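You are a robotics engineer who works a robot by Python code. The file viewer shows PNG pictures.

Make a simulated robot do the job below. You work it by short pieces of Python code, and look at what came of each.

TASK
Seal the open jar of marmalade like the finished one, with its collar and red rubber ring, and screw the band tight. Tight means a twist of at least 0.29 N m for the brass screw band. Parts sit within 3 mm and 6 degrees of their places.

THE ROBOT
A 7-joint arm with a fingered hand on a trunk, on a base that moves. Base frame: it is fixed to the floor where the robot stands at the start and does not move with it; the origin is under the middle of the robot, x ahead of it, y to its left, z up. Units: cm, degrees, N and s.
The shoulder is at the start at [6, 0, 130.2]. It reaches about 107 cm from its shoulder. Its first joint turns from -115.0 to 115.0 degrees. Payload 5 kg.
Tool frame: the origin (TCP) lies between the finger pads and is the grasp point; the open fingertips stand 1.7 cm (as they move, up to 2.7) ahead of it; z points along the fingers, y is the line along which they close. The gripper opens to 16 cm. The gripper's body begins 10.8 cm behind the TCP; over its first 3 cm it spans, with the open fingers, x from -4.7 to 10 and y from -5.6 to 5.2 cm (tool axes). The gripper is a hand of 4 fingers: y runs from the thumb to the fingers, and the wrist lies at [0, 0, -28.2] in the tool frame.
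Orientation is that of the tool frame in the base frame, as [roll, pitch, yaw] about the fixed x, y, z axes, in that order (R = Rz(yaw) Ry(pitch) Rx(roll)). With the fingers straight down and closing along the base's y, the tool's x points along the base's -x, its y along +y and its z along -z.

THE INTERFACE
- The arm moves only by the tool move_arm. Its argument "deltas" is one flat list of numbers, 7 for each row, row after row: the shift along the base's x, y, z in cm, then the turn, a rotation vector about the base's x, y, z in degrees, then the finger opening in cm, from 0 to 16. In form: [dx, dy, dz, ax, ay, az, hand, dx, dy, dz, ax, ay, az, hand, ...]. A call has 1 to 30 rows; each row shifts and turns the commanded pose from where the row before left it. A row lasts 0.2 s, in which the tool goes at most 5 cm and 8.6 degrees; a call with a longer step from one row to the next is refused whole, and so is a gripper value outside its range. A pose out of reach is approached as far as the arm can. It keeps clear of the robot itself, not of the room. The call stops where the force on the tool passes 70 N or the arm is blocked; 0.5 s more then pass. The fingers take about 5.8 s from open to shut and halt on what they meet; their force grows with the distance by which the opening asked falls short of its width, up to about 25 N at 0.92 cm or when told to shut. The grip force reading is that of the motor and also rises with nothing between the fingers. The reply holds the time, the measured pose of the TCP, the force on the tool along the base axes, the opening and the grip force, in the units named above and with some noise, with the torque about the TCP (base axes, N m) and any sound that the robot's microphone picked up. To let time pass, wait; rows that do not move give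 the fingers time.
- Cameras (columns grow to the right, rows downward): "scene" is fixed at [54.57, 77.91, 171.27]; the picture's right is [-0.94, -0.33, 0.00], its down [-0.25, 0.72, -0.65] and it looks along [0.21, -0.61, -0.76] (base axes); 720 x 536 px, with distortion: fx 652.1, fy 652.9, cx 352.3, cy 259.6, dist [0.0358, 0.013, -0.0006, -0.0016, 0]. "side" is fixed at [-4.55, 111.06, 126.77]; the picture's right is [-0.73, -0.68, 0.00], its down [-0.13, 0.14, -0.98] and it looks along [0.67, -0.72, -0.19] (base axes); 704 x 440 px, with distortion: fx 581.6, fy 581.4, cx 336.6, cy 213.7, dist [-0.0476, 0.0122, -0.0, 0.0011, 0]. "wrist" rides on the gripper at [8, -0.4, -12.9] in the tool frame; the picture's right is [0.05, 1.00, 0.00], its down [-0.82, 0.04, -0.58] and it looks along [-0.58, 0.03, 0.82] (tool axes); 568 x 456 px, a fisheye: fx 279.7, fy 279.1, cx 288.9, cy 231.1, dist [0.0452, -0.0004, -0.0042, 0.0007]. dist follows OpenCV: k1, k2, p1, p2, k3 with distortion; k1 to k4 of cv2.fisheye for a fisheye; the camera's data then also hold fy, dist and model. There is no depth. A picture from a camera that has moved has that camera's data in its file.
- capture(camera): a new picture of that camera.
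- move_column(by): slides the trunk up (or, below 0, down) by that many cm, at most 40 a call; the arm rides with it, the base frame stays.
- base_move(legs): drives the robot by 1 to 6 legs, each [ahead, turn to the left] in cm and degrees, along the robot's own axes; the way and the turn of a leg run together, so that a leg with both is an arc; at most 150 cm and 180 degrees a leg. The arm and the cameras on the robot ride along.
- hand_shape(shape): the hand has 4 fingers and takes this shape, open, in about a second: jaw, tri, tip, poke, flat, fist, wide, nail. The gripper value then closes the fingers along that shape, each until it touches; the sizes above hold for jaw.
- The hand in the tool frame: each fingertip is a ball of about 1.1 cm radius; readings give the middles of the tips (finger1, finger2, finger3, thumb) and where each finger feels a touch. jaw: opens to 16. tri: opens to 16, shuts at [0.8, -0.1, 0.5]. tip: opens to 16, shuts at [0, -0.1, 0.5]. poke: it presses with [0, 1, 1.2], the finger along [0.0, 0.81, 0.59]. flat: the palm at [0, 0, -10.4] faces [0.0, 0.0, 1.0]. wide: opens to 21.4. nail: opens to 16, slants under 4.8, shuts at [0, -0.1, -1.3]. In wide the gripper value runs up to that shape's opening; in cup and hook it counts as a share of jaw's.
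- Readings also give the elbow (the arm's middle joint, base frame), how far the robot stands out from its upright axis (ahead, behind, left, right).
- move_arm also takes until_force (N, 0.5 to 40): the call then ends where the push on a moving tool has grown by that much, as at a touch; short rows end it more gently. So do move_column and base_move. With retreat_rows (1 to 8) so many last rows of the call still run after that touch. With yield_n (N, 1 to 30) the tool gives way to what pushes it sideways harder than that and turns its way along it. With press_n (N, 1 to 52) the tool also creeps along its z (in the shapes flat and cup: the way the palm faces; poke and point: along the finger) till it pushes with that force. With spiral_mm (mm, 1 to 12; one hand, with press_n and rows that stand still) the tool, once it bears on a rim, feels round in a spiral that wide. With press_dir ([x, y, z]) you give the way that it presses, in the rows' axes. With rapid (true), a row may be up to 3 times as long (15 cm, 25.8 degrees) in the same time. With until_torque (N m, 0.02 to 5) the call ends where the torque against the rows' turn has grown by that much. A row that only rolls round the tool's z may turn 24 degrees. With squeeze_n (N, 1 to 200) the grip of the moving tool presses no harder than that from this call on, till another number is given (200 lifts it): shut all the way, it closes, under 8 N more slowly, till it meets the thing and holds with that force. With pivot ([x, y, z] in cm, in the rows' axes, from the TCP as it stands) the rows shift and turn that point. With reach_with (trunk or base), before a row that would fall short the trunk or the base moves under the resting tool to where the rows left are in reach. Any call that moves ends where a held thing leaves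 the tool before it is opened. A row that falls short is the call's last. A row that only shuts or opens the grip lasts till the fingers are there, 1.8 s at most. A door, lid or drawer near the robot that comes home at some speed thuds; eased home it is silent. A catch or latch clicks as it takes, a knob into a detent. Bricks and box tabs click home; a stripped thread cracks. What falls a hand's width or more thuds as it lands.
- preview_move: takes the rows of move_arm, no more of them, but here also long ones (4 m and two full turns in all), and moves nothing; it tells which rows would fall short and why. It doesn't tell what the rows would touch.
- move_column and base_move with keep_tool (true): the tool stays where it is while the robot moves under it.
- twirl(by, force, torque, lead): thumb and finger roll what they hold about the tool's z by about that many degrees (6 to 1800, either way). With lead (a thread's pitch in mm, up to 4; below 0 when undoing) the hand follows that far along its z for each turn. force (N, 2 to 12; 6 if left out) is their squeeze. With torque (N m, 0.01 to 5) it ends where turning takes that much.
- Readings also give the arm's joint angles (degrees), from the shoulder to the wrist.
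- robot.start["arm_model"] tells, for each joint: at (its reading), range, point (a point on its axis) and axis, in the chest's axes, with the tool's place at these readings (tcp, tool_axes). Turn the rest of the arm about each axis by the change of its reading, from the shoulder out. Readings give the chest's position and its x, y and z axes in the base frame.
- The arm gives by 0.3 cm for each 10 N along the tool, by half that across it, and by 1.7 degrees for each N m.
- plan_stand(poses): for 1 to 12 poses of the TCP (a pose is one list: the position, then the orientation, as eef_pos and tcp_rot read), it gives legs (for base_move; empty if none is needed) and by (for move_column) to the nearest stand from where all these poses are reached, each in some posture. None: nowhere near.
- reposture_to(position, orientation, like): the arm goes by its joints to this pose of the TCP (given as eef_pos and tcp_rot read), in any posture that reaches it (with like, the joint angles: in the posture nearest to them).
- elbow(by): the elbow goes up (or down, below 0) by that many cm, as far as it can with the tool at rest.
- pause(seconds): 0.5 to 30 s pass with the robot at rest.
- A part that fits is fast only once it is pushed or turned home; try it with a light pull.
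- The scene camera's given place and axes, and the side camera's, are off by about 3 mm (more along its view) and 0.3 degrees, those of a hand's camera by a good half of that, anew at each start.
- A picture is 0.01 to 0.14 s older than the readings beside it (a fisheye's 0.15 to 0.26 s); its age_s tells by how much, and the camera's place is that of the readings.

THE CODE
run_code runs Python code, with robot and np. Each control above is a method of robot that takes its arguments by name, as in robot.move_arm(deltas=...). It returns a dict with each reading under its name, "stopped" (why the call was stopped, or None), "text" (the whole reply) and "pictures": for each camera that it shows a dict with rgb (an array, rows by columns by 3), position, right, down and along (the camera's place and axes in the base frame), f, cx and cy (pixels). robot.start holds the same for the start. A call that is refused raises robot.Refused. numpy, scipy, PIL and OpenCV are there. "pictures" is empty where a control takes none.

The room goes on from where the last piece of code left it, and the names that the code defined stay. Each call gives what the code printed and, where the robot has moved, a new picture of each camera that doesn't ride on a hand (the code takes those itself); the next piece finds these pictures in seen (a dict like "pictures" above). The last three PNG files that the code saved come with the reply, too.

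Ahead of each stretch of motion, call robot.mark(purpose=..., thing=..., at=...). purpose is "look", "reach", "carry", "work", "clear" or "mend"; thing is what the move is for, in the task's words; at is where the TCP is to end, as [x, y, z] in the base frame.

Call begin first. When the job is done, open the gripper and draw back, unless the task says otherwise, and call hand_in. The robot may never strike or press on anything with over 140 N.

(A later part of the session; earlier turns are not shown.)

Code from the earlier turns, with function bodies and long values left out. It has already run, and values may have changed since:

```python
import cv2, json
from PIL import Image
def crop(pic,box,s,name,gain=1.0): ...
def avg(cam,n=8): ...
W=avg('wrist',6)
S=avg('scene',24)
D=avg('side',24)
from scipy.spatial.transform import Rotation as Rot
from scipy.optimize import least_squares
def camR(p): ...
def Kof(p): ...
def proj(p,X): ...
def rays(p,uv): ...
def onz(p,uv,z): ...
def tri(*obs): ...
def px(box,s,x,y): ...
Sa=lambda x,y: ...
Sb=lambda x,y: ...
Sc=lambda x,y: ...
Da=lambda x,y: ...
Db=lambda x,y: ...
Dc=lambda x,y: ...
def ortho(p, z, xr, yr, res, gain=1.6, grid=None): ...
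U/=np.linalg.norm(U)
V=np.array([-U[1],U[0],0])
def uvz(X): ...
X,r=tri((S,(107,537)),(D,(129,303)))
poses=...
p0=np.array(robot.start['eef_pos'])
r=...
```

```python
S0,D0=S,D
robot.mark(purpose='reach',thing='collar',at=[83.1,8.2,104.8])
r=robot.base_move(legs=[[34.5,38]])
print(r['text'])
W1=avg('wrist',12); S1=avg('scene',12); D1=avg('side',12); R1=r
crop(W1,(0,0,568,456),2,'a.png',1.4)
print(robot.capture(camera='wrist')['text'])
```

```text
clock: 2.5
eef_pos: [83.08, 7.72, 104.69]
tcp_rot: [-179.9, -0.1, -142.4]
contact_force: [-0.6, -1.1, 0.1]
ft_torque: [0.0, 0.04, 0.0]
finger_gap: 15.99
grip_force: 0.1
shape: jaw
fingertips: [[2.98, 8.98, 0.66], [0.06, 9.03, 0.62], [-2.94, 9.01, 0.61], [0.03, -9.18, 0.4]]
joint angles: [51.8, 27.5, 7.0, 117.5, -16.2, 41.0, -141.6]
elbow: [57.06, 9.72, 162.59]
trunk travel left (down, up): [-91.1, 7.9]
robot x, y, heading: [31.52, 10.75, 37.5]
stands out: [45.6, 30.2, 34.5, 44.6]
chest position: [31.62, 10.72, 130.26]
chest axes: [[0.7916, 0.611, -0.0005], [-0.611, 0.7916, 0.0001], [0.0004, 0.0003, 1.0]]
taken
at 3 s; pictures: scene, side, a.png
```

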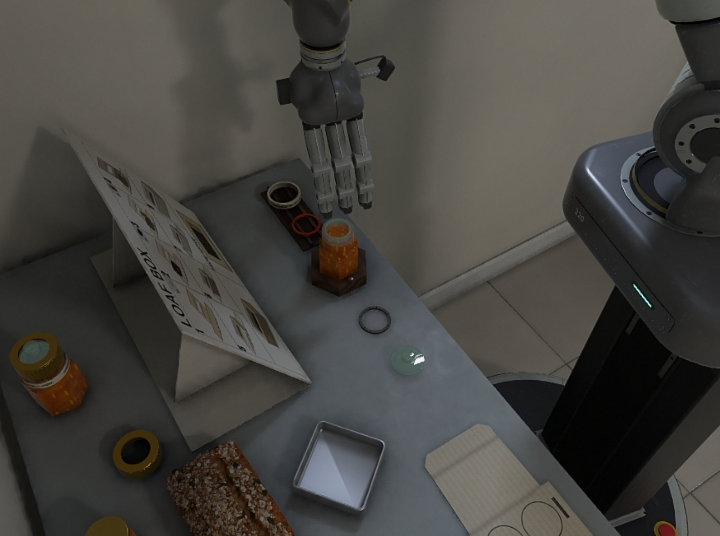

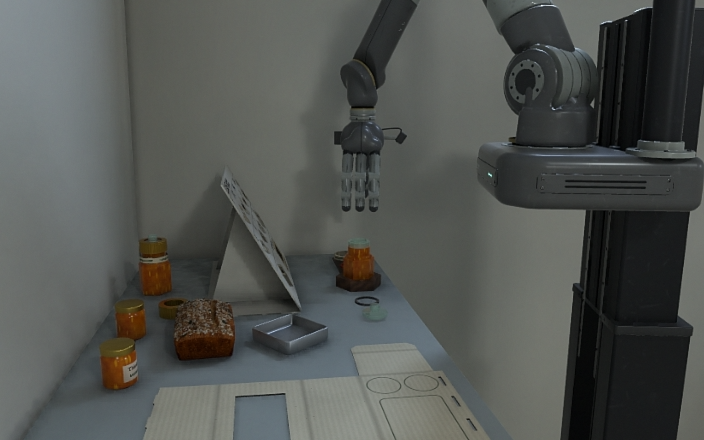

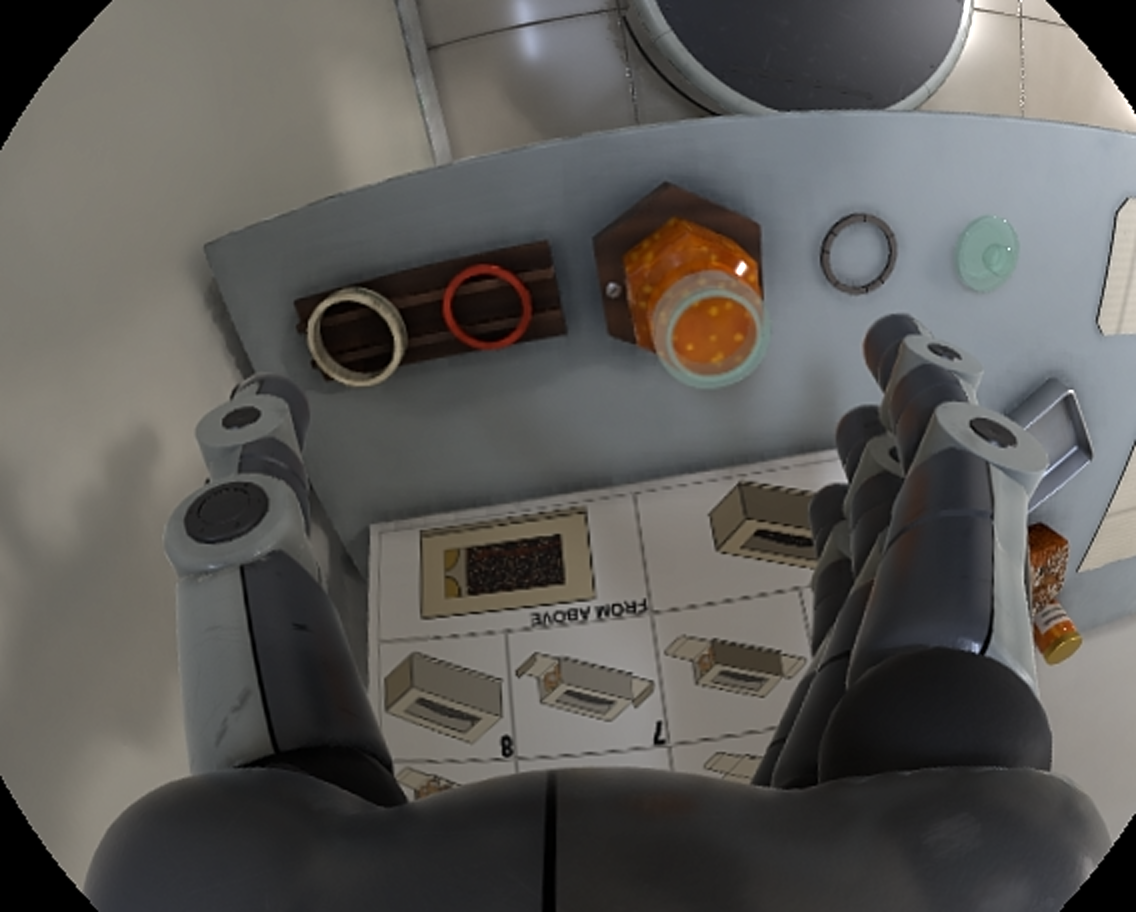

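```python
crop(W1,(140,110,290,205),8,'a.png',1.7)
crop(W1,(290,85,395,205),9,'b.png',1.6)
a=crop(S1,(305,170,385,230),8,'c.png',2.2); b=crop(D1,(320,170,400,230),8,'c.png',2.0); c=crop(W1,(400,95,520,155),8,'c.png',1.6)
Image.fromarray(np.vstack([np.hstack([a,b]),np.pad(c,((0,0),(0,320),(0,0)))])).save('c.png')
for i in range(4):
    q=robot.capture(camera='wrist')['pictures']['wrist']; print(q['position'],q['right'],q['along'])
```

```text
[ 76.99   2.25 117.53] [-0.651  0.759 -0.003] [ 0.439  0.373 -0.818]
[ 76.99   2.25 117.53] [-0.651  0.759 -0.003] [ 0.439  0.373 -0.818]
[ 76.99   2.25 117.53] [-0.651  0.759 -0.003] [ 0.439  0.373 -0.818]
[ 76.99   2.25 117.53] [-0.651  0.759 -0.003] [ 0.439  0.373 -0.818]
at 3 s; pictures: a.png, b.png, c.png
```

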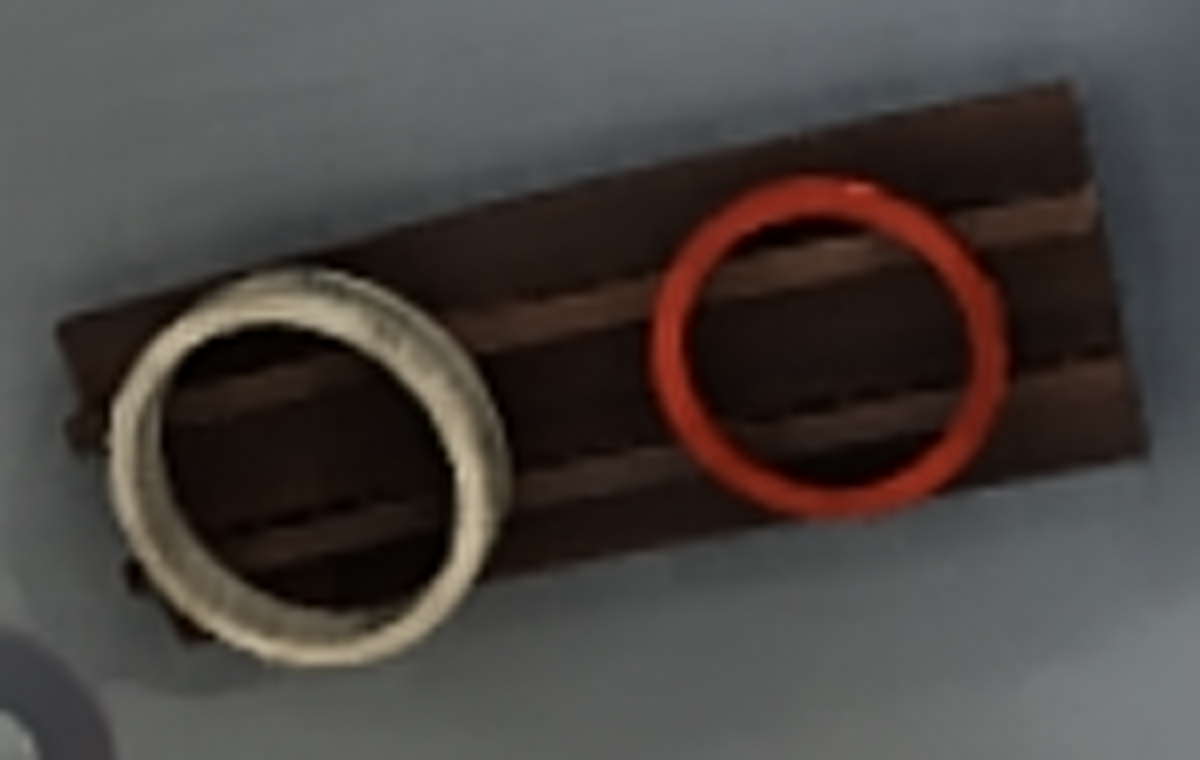

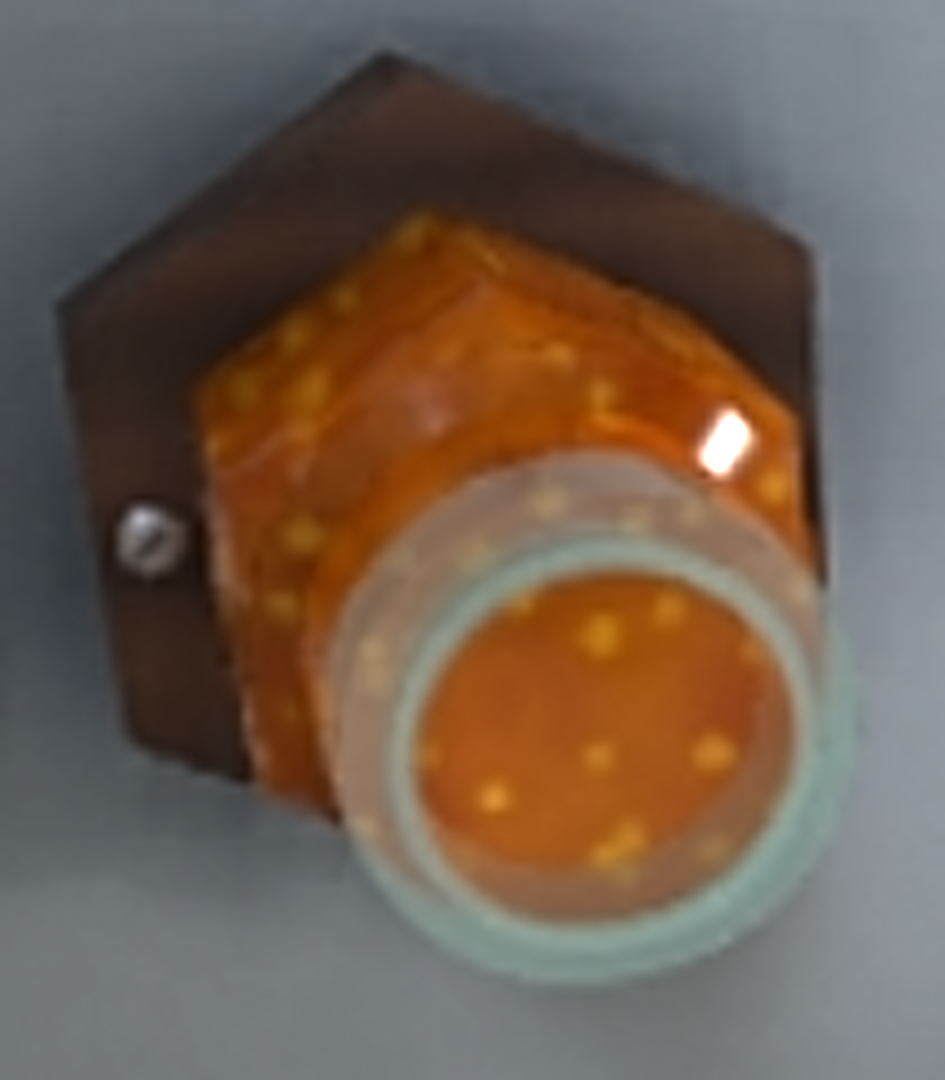

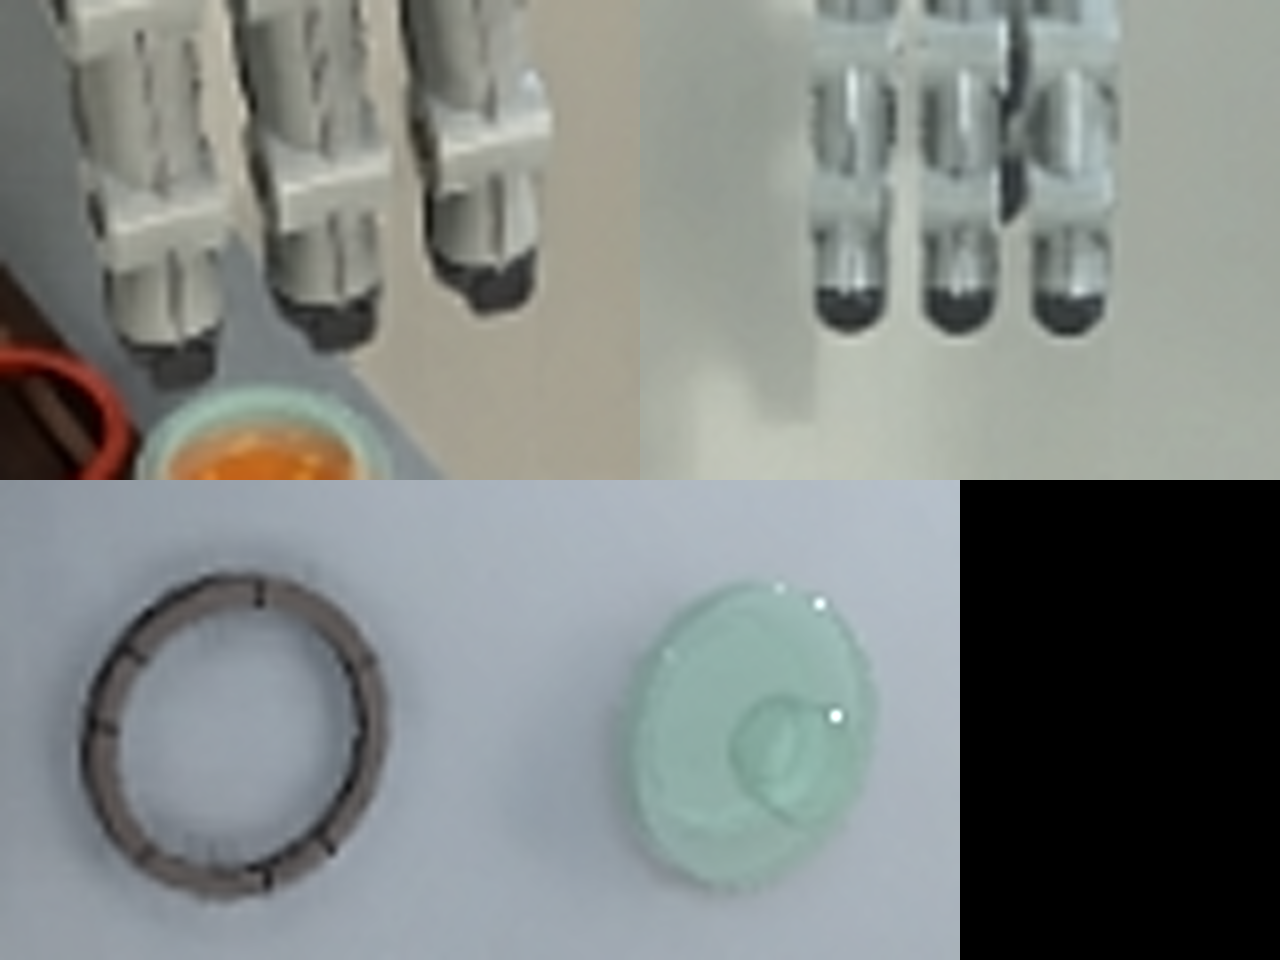

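```python
Wa=lambda x,y:px((140,110),8,x,y); Wb=lambda x,y:px((290,85),9,x,y); Wc=lambda x,y:px((400,95),8,x,y-480)
S1a=lambda x,y:px((305,170),8,x,y); D1a=lambda x,y:px((320,170),8,x-640,y)
def toolR(r): return Rot.from_euler('xyz',r['tcp_rot'],degrees=True).as_matrix()
def tips(r): return np.array(r['eef_pos'])+np.array(r['fingertips'])@toolR(r).T
def adj(p,e):
    q={k:v for k,v in p.items()}; M=camR(p)
    q['position']=p['position']+e[:3]@M
    M2=Rot.from_rotvec(np.radians(e[3:6])).as_matrix()@M
    q['right'],q['down'],q['along']=M2
    return q
T=tips(R1)
print(proj(D1,T[:3]),[D1a(1067,297),D1a(958,295),D1a(851,294)])
print(proj(S1,T[:3]),[S1a(485,255),S1a(328,295),S1a(165,335)])
print(proj(W1,T)*2)
obs={
'lip':[('s',S0,Sc(772,532)),('d',D0,Db(1040,156)),('w',W1,Wb(606,745))],
'dark':[('s',S0,Sa(675,800)),('d',D0,Db(1120,760)),('w',W1,Wc(235,735))],
'lid':[('s',S0,Sa(840,1002)),('d',D0,Db(1201,875)),('w',W1,Wc(752,735))],
'red':[('s',S0,Sc(492,492)),('w',W1,Wa(829,347))],
'collar':[('s',S0,Sc(289,203)),('w',W1,Wa(296,478))],
'rack1':[('s',S0,Sc(463,727)),('w',W1,Wa(1149,455))],
'hold1':[('s',S0,Sc(1022,730)),('d',D0,Db(1260,493)),('w',W1,Wb(815,255))],
'hold2':[('s',S0,Sc(790,1138)),('d',D0,Db(955,668))],
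'band':[('s',S0,Sb(680,705)),('d',D0,Da(490,778))],
'corner':[('s',S0,(298,157)),('w',W1,(101.7,122.7))],
}
names=list(obs)
X0=np.array([tri(*[(p,uv) for c,p,uv in obs[n]])[0] for n in names])
def res(x):
    E={'s':x[:6],'d':x[6:12],'w':x[12:18]}; X=x[18:].reshape(-1,3)
    o=[x[:6]/[.3,.3,.5,.3,.3,.3],x[6:12]/[.3,.3,.5,.3,.3,.3],x[12:18]/.17]
    for n,Xi in zip(names,X):
        for c,p,uv in obs[n]: o.append((proj(adj(p,E[c]),Xi)[0]-uv)/.4)
    o.append(((proj(adj(D1,E['d']),T[:3])-[D1a(1067,297),D1a(958,295),D1a(851,294)])/.7).ravel())
    return np.concatenate(o)
so=least_squares(res,np.r_[np.zeros(18),X0.ravel()],loss='soft_l1',f_scale=2)
print(so.x[:18].reshape(3,6)); 
for n,Xi in zip(names,so.x[18:].reshape(-1,3)): print(n,Xi)
print(res(so.x)[18:].round(1))
E={'s':so.x[:6],'d':so.x[6:12],'w':so.x[12:18]}
```

```text
[[374.17  206.95 ]
 [360.915 206.618]
 [347.365 206.359]] [array([372.938, 206.688]), array([359.312, 206.438]), array([345.938, 206.312])]
[[365.561 203.275]
 [346.663 207.794]
 [326.832 212.314]] [array([365.188, 201.438]), array([345.562, 206.438]), array([325.188, 211.438])]
[[903.467 353.547]
 [875.387 439.043]
 [845.306 513.072]
 [278.112 416.709]]
[[ 0.014 -0.021  0.131  0.306 -0.079 -0.285]
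 [ 0.108  0.129  0.027 -0.034 -0.076  0.098]
 [ 0.002 -0.033 -0.124 -0.059 -0.051  0.002]]
lip [79.87  12.321 95.535]
dark [70.987 19.892 85.01 ]
lid [63.829 25.976 85.943]
red [88.625  5.088 86.262]
collar [95.103 -0.282 87.203]
rack1 [87.301 10.089 85.099]
hold1 [74.98  11.797 91.254]
hold2 [77.928 17.34  84.977]
band [94.368 52.136 87.307]
corner [ 97.516 -12.959  84.468]
[ -0.2  -0.3   0.3   0.5   0.1   0.1  -0.1  -0.8   0.3   1.2   0.3   0.3  -0.3  -0.5   0.3   0.8   0.3   0.2  -0.8  -0.4   0.3  -0.5  -0.1  -0.1
   0.1  -0.1  -0.6  -0.3   0.3  -0.4   5.4   2.1 -10.2 -30.   -0.9  -0.2  -0.3   0.2   0.4  -0.1  -0.1   0.1   0.3  -0.    0.8   0.7  -0.5   0.5
  -0.    0.1   0.5  -0.    0.3  -0.2]
at 3 s; pictures: none, as the robot has not moved
```

```python
cur=R1
def Rdown(yaw): return Rot.from_euler('xyz',[180,0,yaw],degrees=True)
def ease(n,a=.25):
    t=(np.arange(n)+.5)/n; v=np.minimum(1,np.minimum(t,1-t)/a+.15); return np.cumsum(v)/v.sum()
def path_rows(pts,Rt=None,g=None,g0=None,speed=3.5,turn=7.0,rspan=(0,1),gspan=(0,1),nmin=2,blend=4,start=None):
    c=start or cur
    P=[np.array(c['eef_pos'],float)]+[np.array(p,float) for p in pts]
    Q=[P[0]]
    for i in range(1,len(P)-1):
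        a,b=P[i-1]-P[i],P[i+1]-P[i]; la,lb=np.linalg.norm(a),np.linalg.norm(b)
        A=P[i]+a/la*min(blend,la/2);B=P[i]+b/lb*min(blend,lb/2)
        for t in np.linspace(0,1,12): Q.append((1-t)**2*A+2*t*(1-t)*P[i]+t*t*B)
    Q.append(P[-1]);Q=np.array(Q); L=np.r_[0,np.cumsum(np.linalg.norm(np.diff(Q,axis=0),axis=1)+1e-9)]
    rv=np.zeros(3) if Rt is None else np.degrees((Rt*Rot.from_euler('xyz',c['tcp_rot'],degrees=True).inv()).as_rotvec())
    n=nmin
    while True:
        s=np.r_[0,ease(n)]
        X=np.array([np.interp(s*L[-1],L,Q[:,k]) for k in range(3)]).T
        f=np.clip((s-rspan[0])/(rspan[1]-rspan[0]),0,1)
        dX=np.diff(X,axis=0); dR=np.diff(f)[:,None]*rv
        if np.linalg.norm(dX,axis=1).max()<=speed and np.linalg.norm(dR,axis=1).max()<=turn: break
        n+=1
    if g0 is None: G=np.full(n,g)
    else: G=g0+(g-g0)*np.clip((np.arange(1,n+1)/n-gspan[0])/(gspan[1]-gspan[0]),0,1)
    return np.c_[dX,dR,G]
def run(rows,show=True,**kw):
    global cur
    rows=np.array(rows,float).reshape(-1,7)
    for i in range(0,len(rows),30):
        cur=robot.move_arm(deltas=[round(float(v),4) for v in rows[i:i+30].ravel()],**kw)
        if cur['stopped']: break
    if show: print(len(rows),'rows; stopped:',cur['stopped']); print('\n'.join(l for l in cur['text'].split('\n') if not l.startswith(('trunk','robot x','stands','chest axes'))))
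    return cur
robot.mark(purpose='reach',thing='collar',at=[95.1,-0.3,93])
rows=path_rows([[95.1,-0.3,101],[95.1,-0.3,93]],Rdown(141),g=9.2,turn=8.3,rspan=(0,.8),blend=6)
print(rows)
run(rows)
W2=avg('wrist',12); S2=avg('scene',8); D2=avg('side',8); R2=cur
crop(W2,(0,0,568,456),2,'a.png',1.4)
```

```text
[[ 0.401 -0.267 -0.123  0.003 -0.003 -2.206  9.2  ]
 [ 0.778 -0.519 -0.239  0.006 -0.006 -4.282  9.2  ]
 [ 1.155 -0.771 -0.355  0.009 -0.009 -6.357  9.2  ]
 [ 1.414 -0.944 -0.434  0.011 -0.011 -7.785  9.2  ]
 [ 1.414 -0.944 -0.434  0.011 -0.011 -7.785  9.2  ]
 [ 1.414 -0.944 -0.434  0.011 -0.011 -7.785  9.2  ]
 [ 1.408 -0.939 -0.464  0.011 -0.011 -7.785  9.2  ]
 [ 1.354 -0.903 -0.652  0.011 -0.011 -7.785  9.2  ]
 [ 1.233 -0.823 -0.932  0.011 -0.011 -7.785  9.2  ]
 [ 0.943 -0.629 -1.326  0.011 -0.011 -7.785  9.2  ]
 [ 0.468 -0.312 -1.648  0.011 -0.011 -7.785  9.2  ]
 [ 0.037 -0.025 -1.753  0.002 -0.002 -1.479  9.2  ]
 [ 0.     0.    -1.433  0.    -0.    -0.     9.2  ]
 [ 0.     0.    -0.965  0.    -0.    -0.     9.2  ]
 [ 0.     0.    -0.497  0.    -0.    -0.     9.2  ]]
15 rows; stopped: None
clock: 5.9
eef_pos: [95.02, -0.27, 92.97]
tcp_rot: [179.8, -0.1, 141.1]
contact_force: [-0.8, 0.3, -0.3]
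ft_torque: [-0.03, 0.0, -0.02]
finger_gap: 9.21
grip_force: 0.0
shape: jaw
fingertips: [[3.02, 5.6, 0.6], [0.03, 5.6, 0.57], [-3.04, 5.58, 0.53], [-0.01, -5.94, 0.4]]
joint angles: [45.2, 54.0, -9.3, 89.0, 1.1, 44.2, -85.6]
elbow: [69.77, 9.69, 149.88]
joints allow a turn about the tool's z of: [310.0, -120.0]
chest position: [31.6, 10.68, 130.26]
at 6 s; pictures: scene, side, a.png
```

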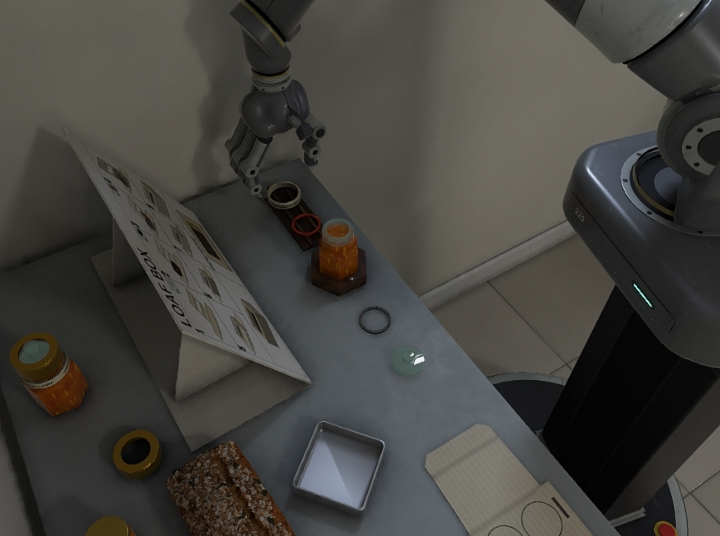

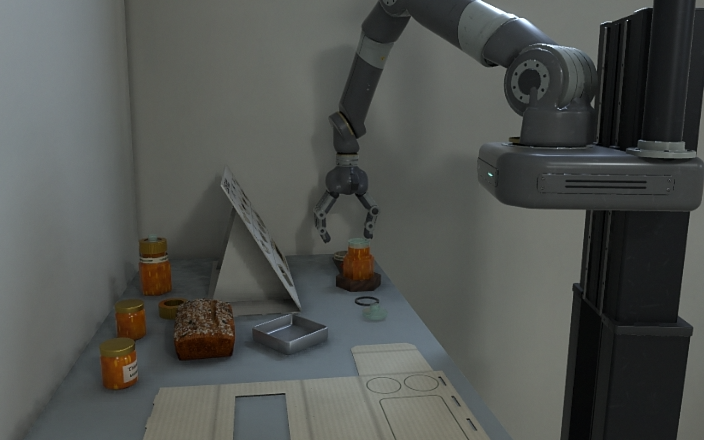

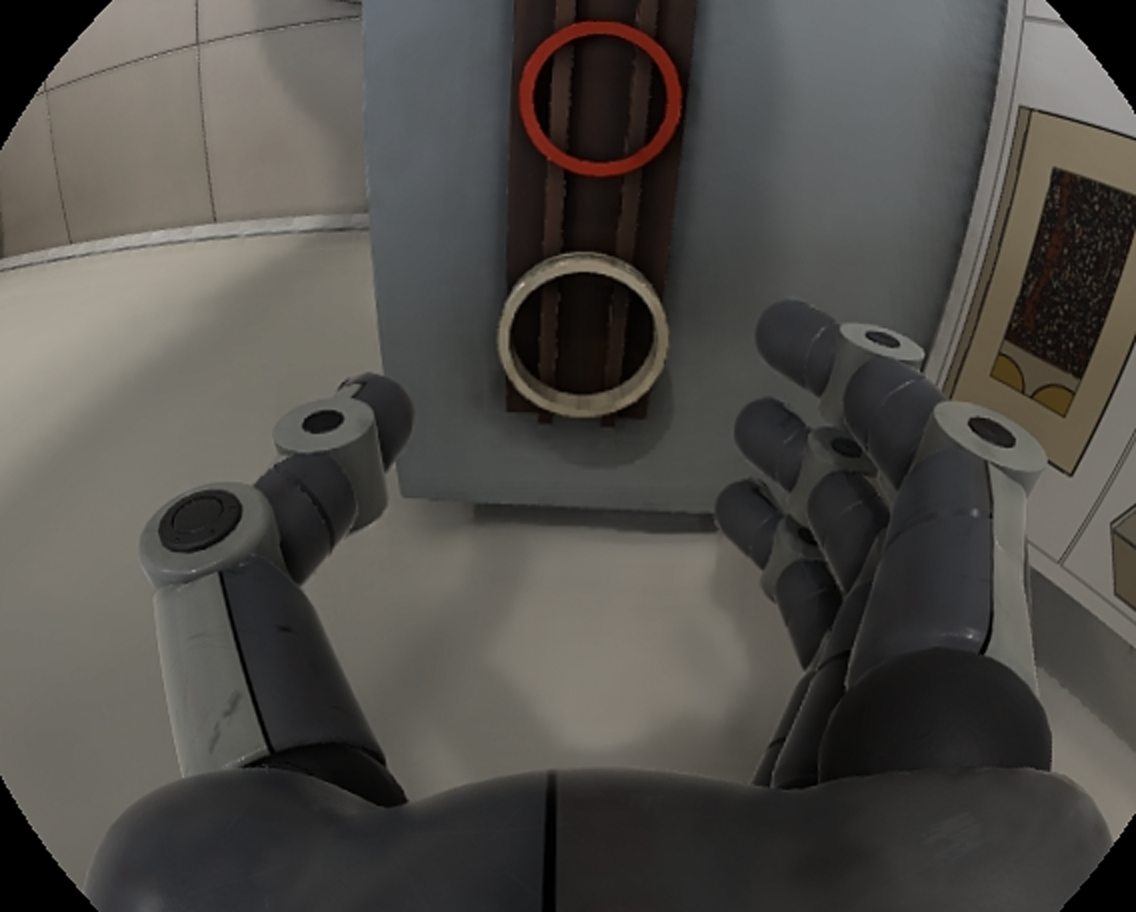

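```python
from scipy.ndimage import map_coordinates, gaussian_filter1d
def samp(im,uv): return map_coordinates(im,[uv[...,1],uv[...,0]],order=3,mode='nearest')
def circ(c,r,z,a): return np.c_[c[0]+r*np.cos(a),c[1]+r*np.sin(a),np.full(len(a),z)]
def sil_pts(p,c,r,z0,z1,a,kind):
    d=np.array(c[:2])-p['position'][:2]; n=np.c_[np.cos(a),np.sin(a)]
    away=(n@d+r)>0
    z=np.where(away,z1,z0) if kind=='o' else np.where(away,z0,z1)
    X=circ(c,r,0,a);X[:,2]=z; return X,n
def edges(p,score,c,r,z0,z1,kind,w=3,n=72,sign=None,amask=None,minstep=4):
    a=np.linspace(0,2*np.pi,n,endpoint=False)
    if amask is not None: a=a[amask(np.degrees(a))]
    X,nn=sil_pts(p,c,r,z0,z1,a,kind)
    uv=proj(p,X); t=proj(p,X+.01*np.c_[-nn[:,1],nn[:,0],0*a])-uv; o=proj(p,X+.01*np.c_[nn,0*a])-uv
    N=np.c_[t[:,1],-t[:,0]];N/=np.linalg.norm(N,axis=1,keepdims=True);N*=np.sign((N*o).sum(1))[:,None]
    s=np.arange(-w,w+.01,.1); pr=samp(score,uv[:,None]+s[None,:,None]*N[:,None])
    g=gaussian_filter1d(pr,3,axis=1,order=1,mode='nearest')*10*(sign if sign else (-1 if kind=='o' else 1))
    k=g.argmax(1); ok=(k>1)&(k<len(s)-2)&(g.max(1)>minstep)
    return (uv+s[k][:,None]*N)[ok]
def ringres(p,uv,c,r,z0,z1,kind):
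    A=np.atleast_2d(onz(p,uv,z0))[:,:2]-c[:2];B=np.atleast_2d(onz(p,uv,z1))[:,:2]-c[:2]
    if kind=='o':
        d=B-A;t=np.clip(-(A*d).sum(1)/np.maximum((d*d).sum(1),1e-9),0,1); e=np.linalg.norm(A+t[:,None]*d,axis=1)-r
    else: e=np.maximum(np.linalg.norm(A,axis=1),np.linalg.norm(B,axis=1))-r
    return e*p['f']/np.linalg.norm(np.r_[c[:2],z1]-p['position'])
red=lambda p:p['rgb'][...,0]-.5*(p['rgb'][...,1]+p['rgb'][...,2])
lum=lambda p:p['rgb'].mean(2)
def show(items,name,size=480,gain=1.6):
    out=[]
    for p,pts in items:
        al=np.vstack(pts); c=(al.min(0)+al.max(0))/2; h=int(np.ptp(al,axis=0).max()/2+8)
        x0,y0=int(c[0])-h,int(c[1])-h; s=size/(2*h)
        M=np.array([[s,0,(-x0+.5)*s-.5],[0,s,(-y0+.5)*s-.5]])
        im=np.clip(cv2.warpAffine(p['rgb'].astype(np.float32),M,(size,size),flags=cv2.INTER_CUBIC)*gain,0,255).astype(np.uint8).copy()
        for j,q in enumerate(pts):
            for u in q: cv2.circle(im,tuple(np.round(M@np.r_[u,1]).astype(int).tolist()),1,[(0,255,0),(0,200,255),(255,0,255),(255,255,0),(255,255,255),(0,0,255)][j%6],-1)
        out.append(im)
    k=3 if len(out)>4 or len(out)==3 else min(2,len(out))
    while len(out)%k: out.append(np.zeros_like(out[0]))
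    Image.fromarray(np.vstack([np.hstack(out[i:i+k]) for i in range(0,len(out),k)])).save(name)
rings={'red':[88.62,5.09,86.05,86.5,2.65,2.2],'collar':[95.1,-.28,86.05,87.2,3.3,2.85],'dark':[70.99,19.89,84.8,85.25,2.65,2.2]}
views=[('s',S0),('w',W1),('w',W2),('d',D0)]
def extract():
    ed=[];items=[]
    for n,m in rings.items():
        for c,p in views:
            if (c=='d' and n!='dark') or (p is W2 and n=='dark'): continue
            q=adj(p,E[c]); sc={'red':red(p),'collar':p['rgb'][...,0]*1.5-p['rgb'][...,2],'dark':-p['rgb'][...,2]}[n]
            w=3.5 if p is W2 else 2
            eo=edges(q,sc,m[:2],m[4],m[2],m[3],'o',w); ei=edges(q,sc,m[:2],m[5],m[2],m[3],'i',w)
            ed+= [(n,c,p,'o',eo),(n,c,p,'i',ei)]; items.append((p,[eo,ei]))
    return ed,items
ed,items=extract(); show(items,'a.png',400)
```

```text
at 6 s; pictures: a.png
```

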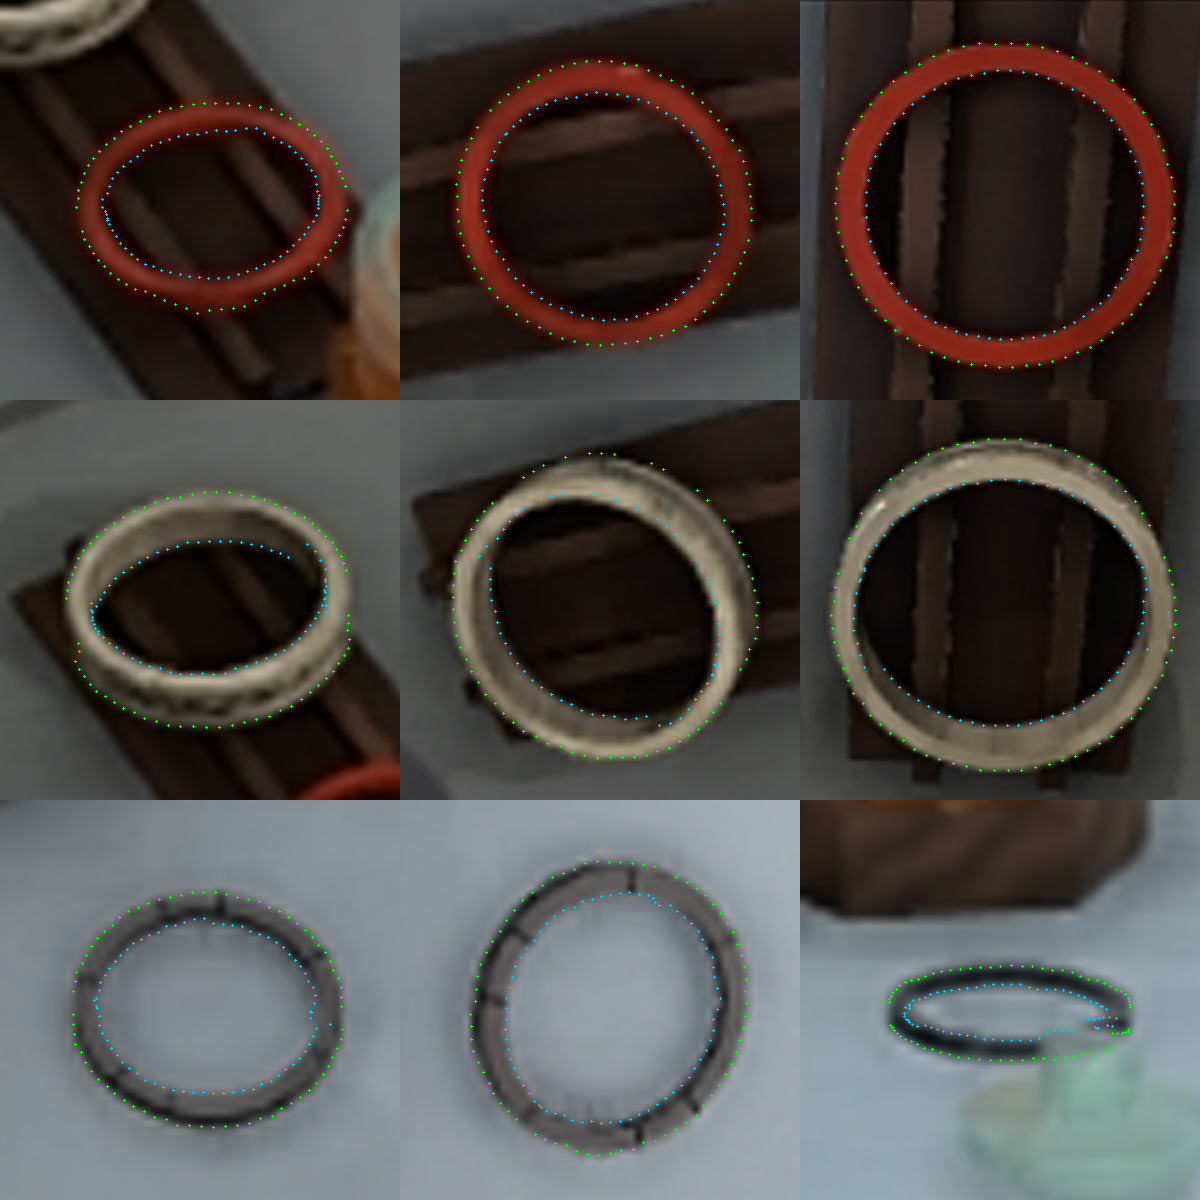

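```python
def ball_edges(p,C,a0,a1,r=1.1,w=4,sign=1):
    d=C-p['position'];L=np.linalg.norm(d);d=d/L
    e1=p['right']-d*(p['right']@d);e1/=np.linalg.norm(e1);e2=np.cross(d,e1)
    a=np.radians(np.linspace(a0,a1,16)); al=np.arcsin(r/L)
    dirs=lambda al:p['position']+np.cos(al)*d+np.sin(al)*(np.cos(a)[:,None]*e1+np.sin(a)[:,None]*e2)
    uv=proj(p,dirs(al));N=proj(p,dirs(al+.001))-uv;N/=np.linalg.norm(N,axis=1,keepdims=True)
    s=np.arange(-w,w+.01,.1); pr=samp(lum(p),uv[:,None]+s[None,:,None]*N[:,None])
    g=gaussian_filter1d(pr,3,axis=1,order=1,mode='nearest')*sign;k=g.argmax(1)
    return uv+s[k][:,None]*N
balls=[]
for p,r,spec in [(W2,R2,[(0,130,280),(1,130,280),(2,140,260),(3,-70,40)]),(W1,R1,[(0,170,290),(1,180,280),(3,-60,10)])]:
    T=tips(r)
    for i,a0,a1 in spec: balls.append((p,T[i],ball_edges(adj(p,E['w']),T[i],a0,a1),i))
show([(b[0],[b[2]]) for b in balls],'a.png',300)
obs.pop('hold1',None);[obs.pop(k,None) for k in('red','collar','dark','corner')]
names=list(obs); rn=list(rings)
X0=np.array([tri(*[(adj(p,E[c]),uv) for c,p,uv in obs[n]])[0] for n in names])
wv=[W1,W2]
def unpack(x):
    Ee={'s':x[:6],'d':x[6:12],'w':x[12:18]};k=18
    N=x[k:k+6*len(wv)].reshape(-1,6);k+=N.size
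    X=x[k:k+3*len(names)].reshape(-1,3);k+=X.size
    M=x[k:k+6*len(rn)].reshape(-1,6);k+=M.size
    return Ee,N,X,M,x[k:k+2],x[k+2:]
def res(x):
    Ee,N,X,M,rb,bias=unpack(x)
    cache={}
    def cam(c,p):
        if id(p) not in cache: cache[id(p)]=adj(p,Ee[c]+sum((N[i] for i,w in enumerate(wv) if w is p),np.zeros(6)))
        return cache[id(p)]
    o=[x[:6]/[.3,.3,.5,.3,.3,.3],x[6:12]/[.3,.3,.5,.3,.3,.3],x[12:18]/.17,(N/[.04,.04,.04,.08,.08,.08]).ravel(),(rb-1.1)/.05,bias/.3]
    for n,Xi in zip(names,X):
        for c,p,uv in obs[n]: o.append((proj(cam(c,p),Xi)[0]-uv)/.4)
    o.append(((proj(adj(D1,Ee['d']),tips(R1)[:3])-[D1a(1067,297),D1a(958,295),D1a(851,294)])/.7).ravel())
    for j,(n,c,p,kind,e) in enumerate(ed):
        m=M[rn.index(n)]
        o.append((ringres(cam(c,p),e,m[:2],m[4] if kind=='o' else m[5],m[2],m[3],kind)+bias[j//2]*(1 if kind=='o' else -1))/1.0)
    for p,C,e,i in balls:
        q=adj(p,Ee['w']); d=rays(q,e); o.append((np.linalg.norm(np.cross(d,C-q['position']),axis=1)-rb[int(i==3)])/.15)
    return np.concatenate(o)
x0=np.r_[E['s'],E['d'],E['w'],np.zeros(12),X0.ravel(),np.ravel([rings[n] for n in rn]),1.1,1.1,np.zeros(len(ed)//2)]
so=least_squares(res,x0,loss='soft_l1',f_scale=1)
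Ee,N,X,M,rb,bias=unpack(so.x); sd=unpack(np.sqrt(np.diag(np.linalg.inv(so.jac.T@so.jac))))
print(Ee,N,rb,bias,sep='\n'); print(dict(zip(names,X))); print(M); print(sd[3]); print(sd[0])
for p,C,e,i in balls:
    q=adj(p,Ee['w']); d=rays(q,e); print(i,(np.linalg.norm(np.cross(d,C-q['position']),axis=1))[::3])
E=Ee; rings=dict(zip(rn,M))
```

```text
{'s': array([-0.007,  0.006,  0.106,  0.305, -0.115, -0.201]), 'd': array([ 0.059,  0.026, -0.014,  0.023, -0.134,  0.067]), 'w': array([ 0.094, -0.13 , -0.06 , -0.011, -0.084, -0.123])}
[[ 0.     0.005 -0.001 -0.012 -0.017  0.022]
 [ 0.005  0.004 -0.002  0.034 -0.    -0.028]]
[1.137 1.11 ]
[-0.168 -0.023  0.072 -0.034  0.021  0.001 -0.061 -0.046  0.179]
{'lip': array([79.772, 12.355, 95.542]), 'lid': array([63.761, 26.009, 85.971]), 'rack1': array([87.18 , 10.151, 85.13 ]), 'hold2': array([77.866, 17.325, 84.944]), 'band': array([94.237, 52.184, 87.351])}
[[88.534  5.189 86.308 86.535  2.598  2.148]
 [95.05  -0.177 86.105 87.209  3.106  2.699]
 [70.924 19.986 84.924 85.234  2.604  2.147]]
[[0.053 0.05  0.102 0.101 0.022 0.022]
 [0.068 0.053 0.118 0.114 0.025 0.025]
 [0.068 0.082 0.094 0.094 0.034 0.034]]
{'s': array([0.242, 0.26 , 0.289, 0.134, 0.125, 0.18 ]), 'd': array([0.276, 0.251, 0.391, 0.114, 0.124, 0.204]), 'w': array([0.059, 0.053, 0.064, 0.132, 0.135, 0.128])}
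0 [1.192 1.184 1.117 0.998 0.921 1.068]
1 [1.208 1.21  1.13  0.991 0.925 1.301]
2 [1.156 1.092 1.123 1.068 0.977 0.959]
3 [1.085 1.076 1.087 1.109 1.125 1.207]
0 [1.011 1.146 1.231 1.27  1.284 1.117]
1 [1.153 1.203 1.237 1.233 1.214 1.19 ]
3 [1.237 1.186 1.143 1.087 1.046 1.006]
at 6 s; pictures: a.png
```

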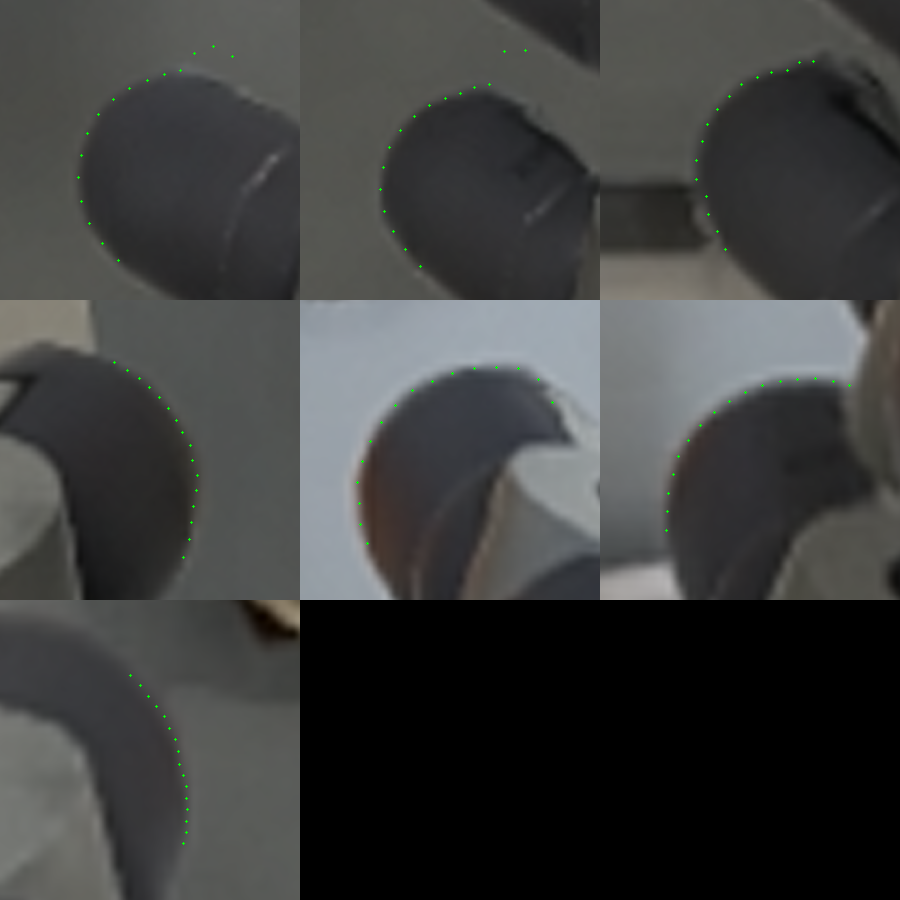

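```python
tgt=[95.14,-0.06,87.3]
robot.mark(purpose='reach',thing='collar',at=tgt)
rows=path_rows([tgt],Rdown(141),g=7.4,speed=1.6)
rows=np.vstack([rows,[0,0,0,0,0,0,7.0],[0,0,0,0,0,0,0]])
run(rows,squeeze_n=6)
W3=avg('wrist',8); R3=cur
crop(W3,(0,0,568,456),2,'a.png',1.4)
```

```text
7 rows; stopped: None
clock: 9.5
eef_pos: [95.19, -0.07, 87.38]
tcp_rot: [-179.8, 0.2, 141.2]
contact_force: [1.8, 1.1, -0.3]
mean force: [0.44, 0.35, 0.0]
ft_torque: [0.0, -0.07, -0.05]
finger_gap: 4.92
grip_force: 5.9
shape: jaw
fingertips: [[2.94, 3.11, 0.7], [-0.04, 4.14, 0.7], [-3.05, 2.84, 0.6], [0.03, -4.06, 0.44]]
touch: [[3.36, 2.9, 1.62], [0.2, 3.22, 0.63], -, [0.21, -2.95, 0.45]]
joint angles: [45.4, 60.3, -8.4, 86.5, 2.6, 39.3, -83.7]
elbow: [71.44, 9.01, 146.14]
joints allow a turn about the tool's z of: [310.0, -120.0]
chest position: [31.6, 10.69, 130.26]
at 9 s; pictures: scene, side, a.png
```

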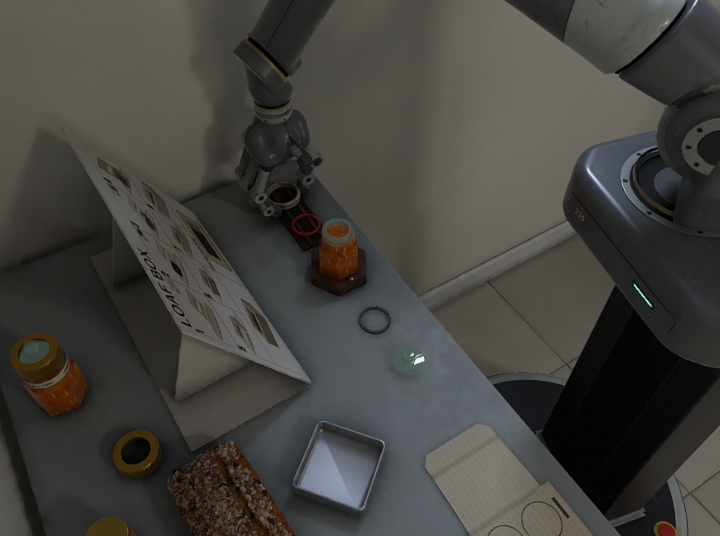

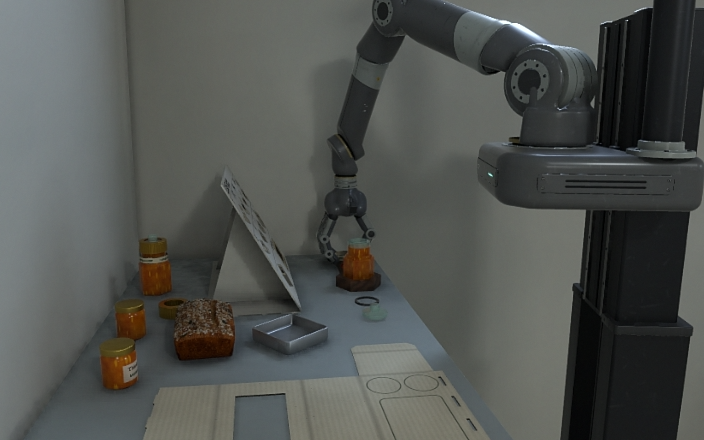

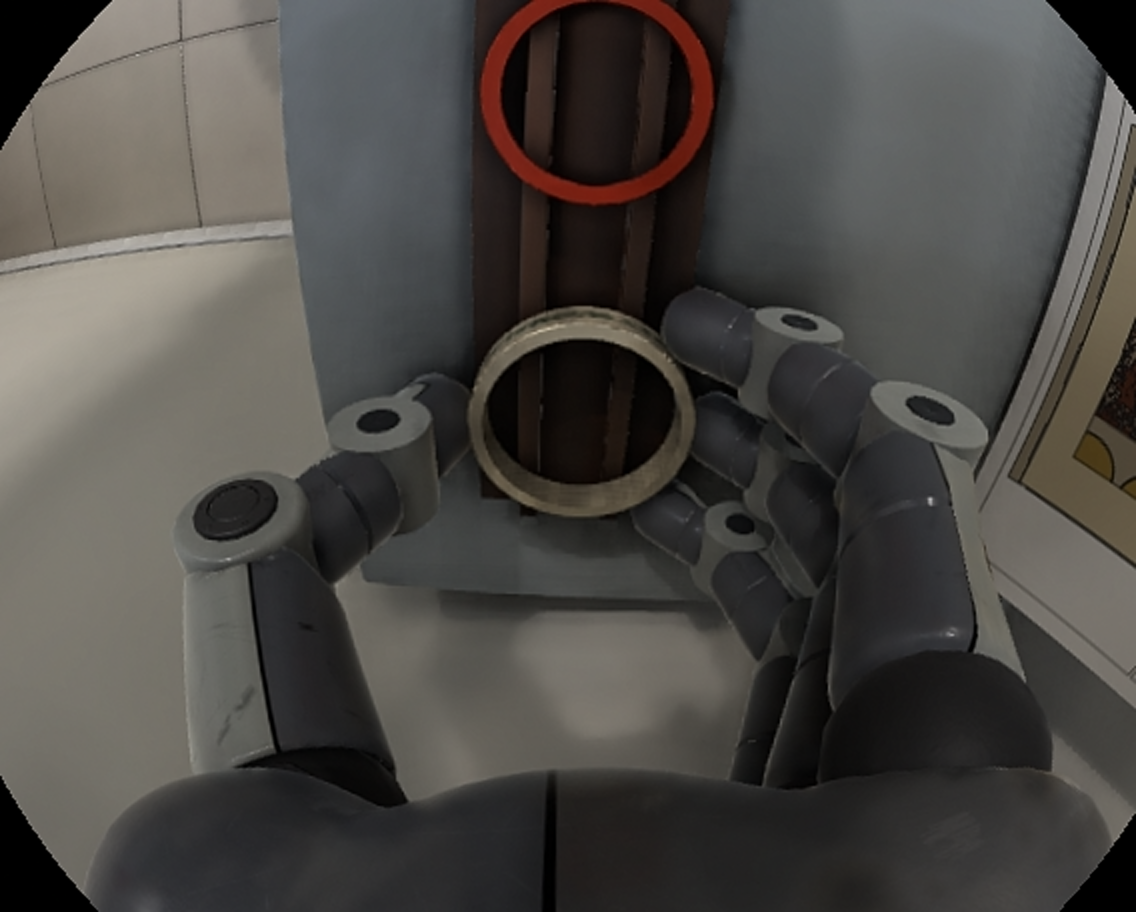

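```python
def intool(p,r):
    # wrist camera (corrected) expressed in a frame fixed to the tool, with z flipped up: (x, -y, -z)
    q=dict(p); Rm=toolR(r); F=np.diag([1,-1,-1.])
    q['position']=F@Rm.T@(p['position']-np.array(r['eef_pos']))
    for k in('right','down','along'): q[k]=F@Rm.T@p[k]
    return q
for p,r in [(robot.start['pictures']['wrist'],robot.start),(W1,R1),(W2,R2),(W3,R3)]:
    q=intool(p,r); print(q['position'],q['right'],q['along'])
def fitring(q,sc,m,free=(0,1),w=4,it=2,amo=None,ami=None,kinds='oi'):
    m=np.array(m,float)
    for k in range(it):
        es={kd:edges(q,sc,m[:2],m[4 if kd=='o' else 5],m[2],m[3],kd,w if k==0 else 2.5,amask=amo if kd=='o' else ami) for kd in kinds}
        def mk(x):
            mm=m.copy()
            for f,v in zip(free,x):
                if f=='z': mm[2:4]+=v
                else: mm[f]+=v
            return mm
        def rs(x):
            mm=mk(x); return np.concatenate([ringres(q,e,mm[:2],mm[4 if kd=='o' else 5],mm[2],mm[3],kd) for kd,e in es.items()])
        s=least_squares(rs,np.zeros(len(free)),loss='soft_l1',f_scale=.3); m=mk(s.x)
    return m,list(es.values()),np.median(np.abs(s.fun))
for p in (W2,W3):
    q=adj(p,E['w'])
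    m,es,e=fitring(q,red(p),rings['red'],free=(0,1,'z'),amo=lambda a:(a<110)|(a>172),ami=lambda a:(a<110)|(a>172)); print(m,e)
    m2,es2,e=fitring(q,p['rgb'][...,0]*1.5-p['rgb'][...,2],rings['collar'],free=(0,1,'z')); print(m2,e)
show([(W3,es),(W3,es2)],'a.png',600)
a=crop(W3,(225,200,365,290),8,'b.png',2.5); b=crop(W2,(225,150,365,240),8,'b.png',2.5)
Image.fromarray(np.vstack([a,b])).save('b.png')
```

```text
[ 7.95  0.52 12.86] [ 0.051 -0.999 -0.   ] [-0.576 -0.029 -0.817]
[ 8.185  0.64  12.825] [ 0.052 -0.999 -0.001] [-0.577 -0.029 -0.816]
[ 7.775  0.634 12.929] [ 0.054 -0.999 -0.001] [-0.576 -0.03  -0.817]
[ 7.921  0.495 12.846] [ 0.05  -0.999  0.002] [-0.577 -0.031 -0.816]
[88.51   5.192 86.311 86.538  2.598  2.148] 0.09348789993128964
[95.066 -0.206 85.987 87.091  3.106  2.699] 0.22678284769847265
[88.569  5.307 86.495 86.722  2.598  2.148] 0.22449030123373928
[95.218  0.058 86.245 87.348  3.106  2.699] 0.3291539854411413
at 9 s; pictures: a.png, b.png
```

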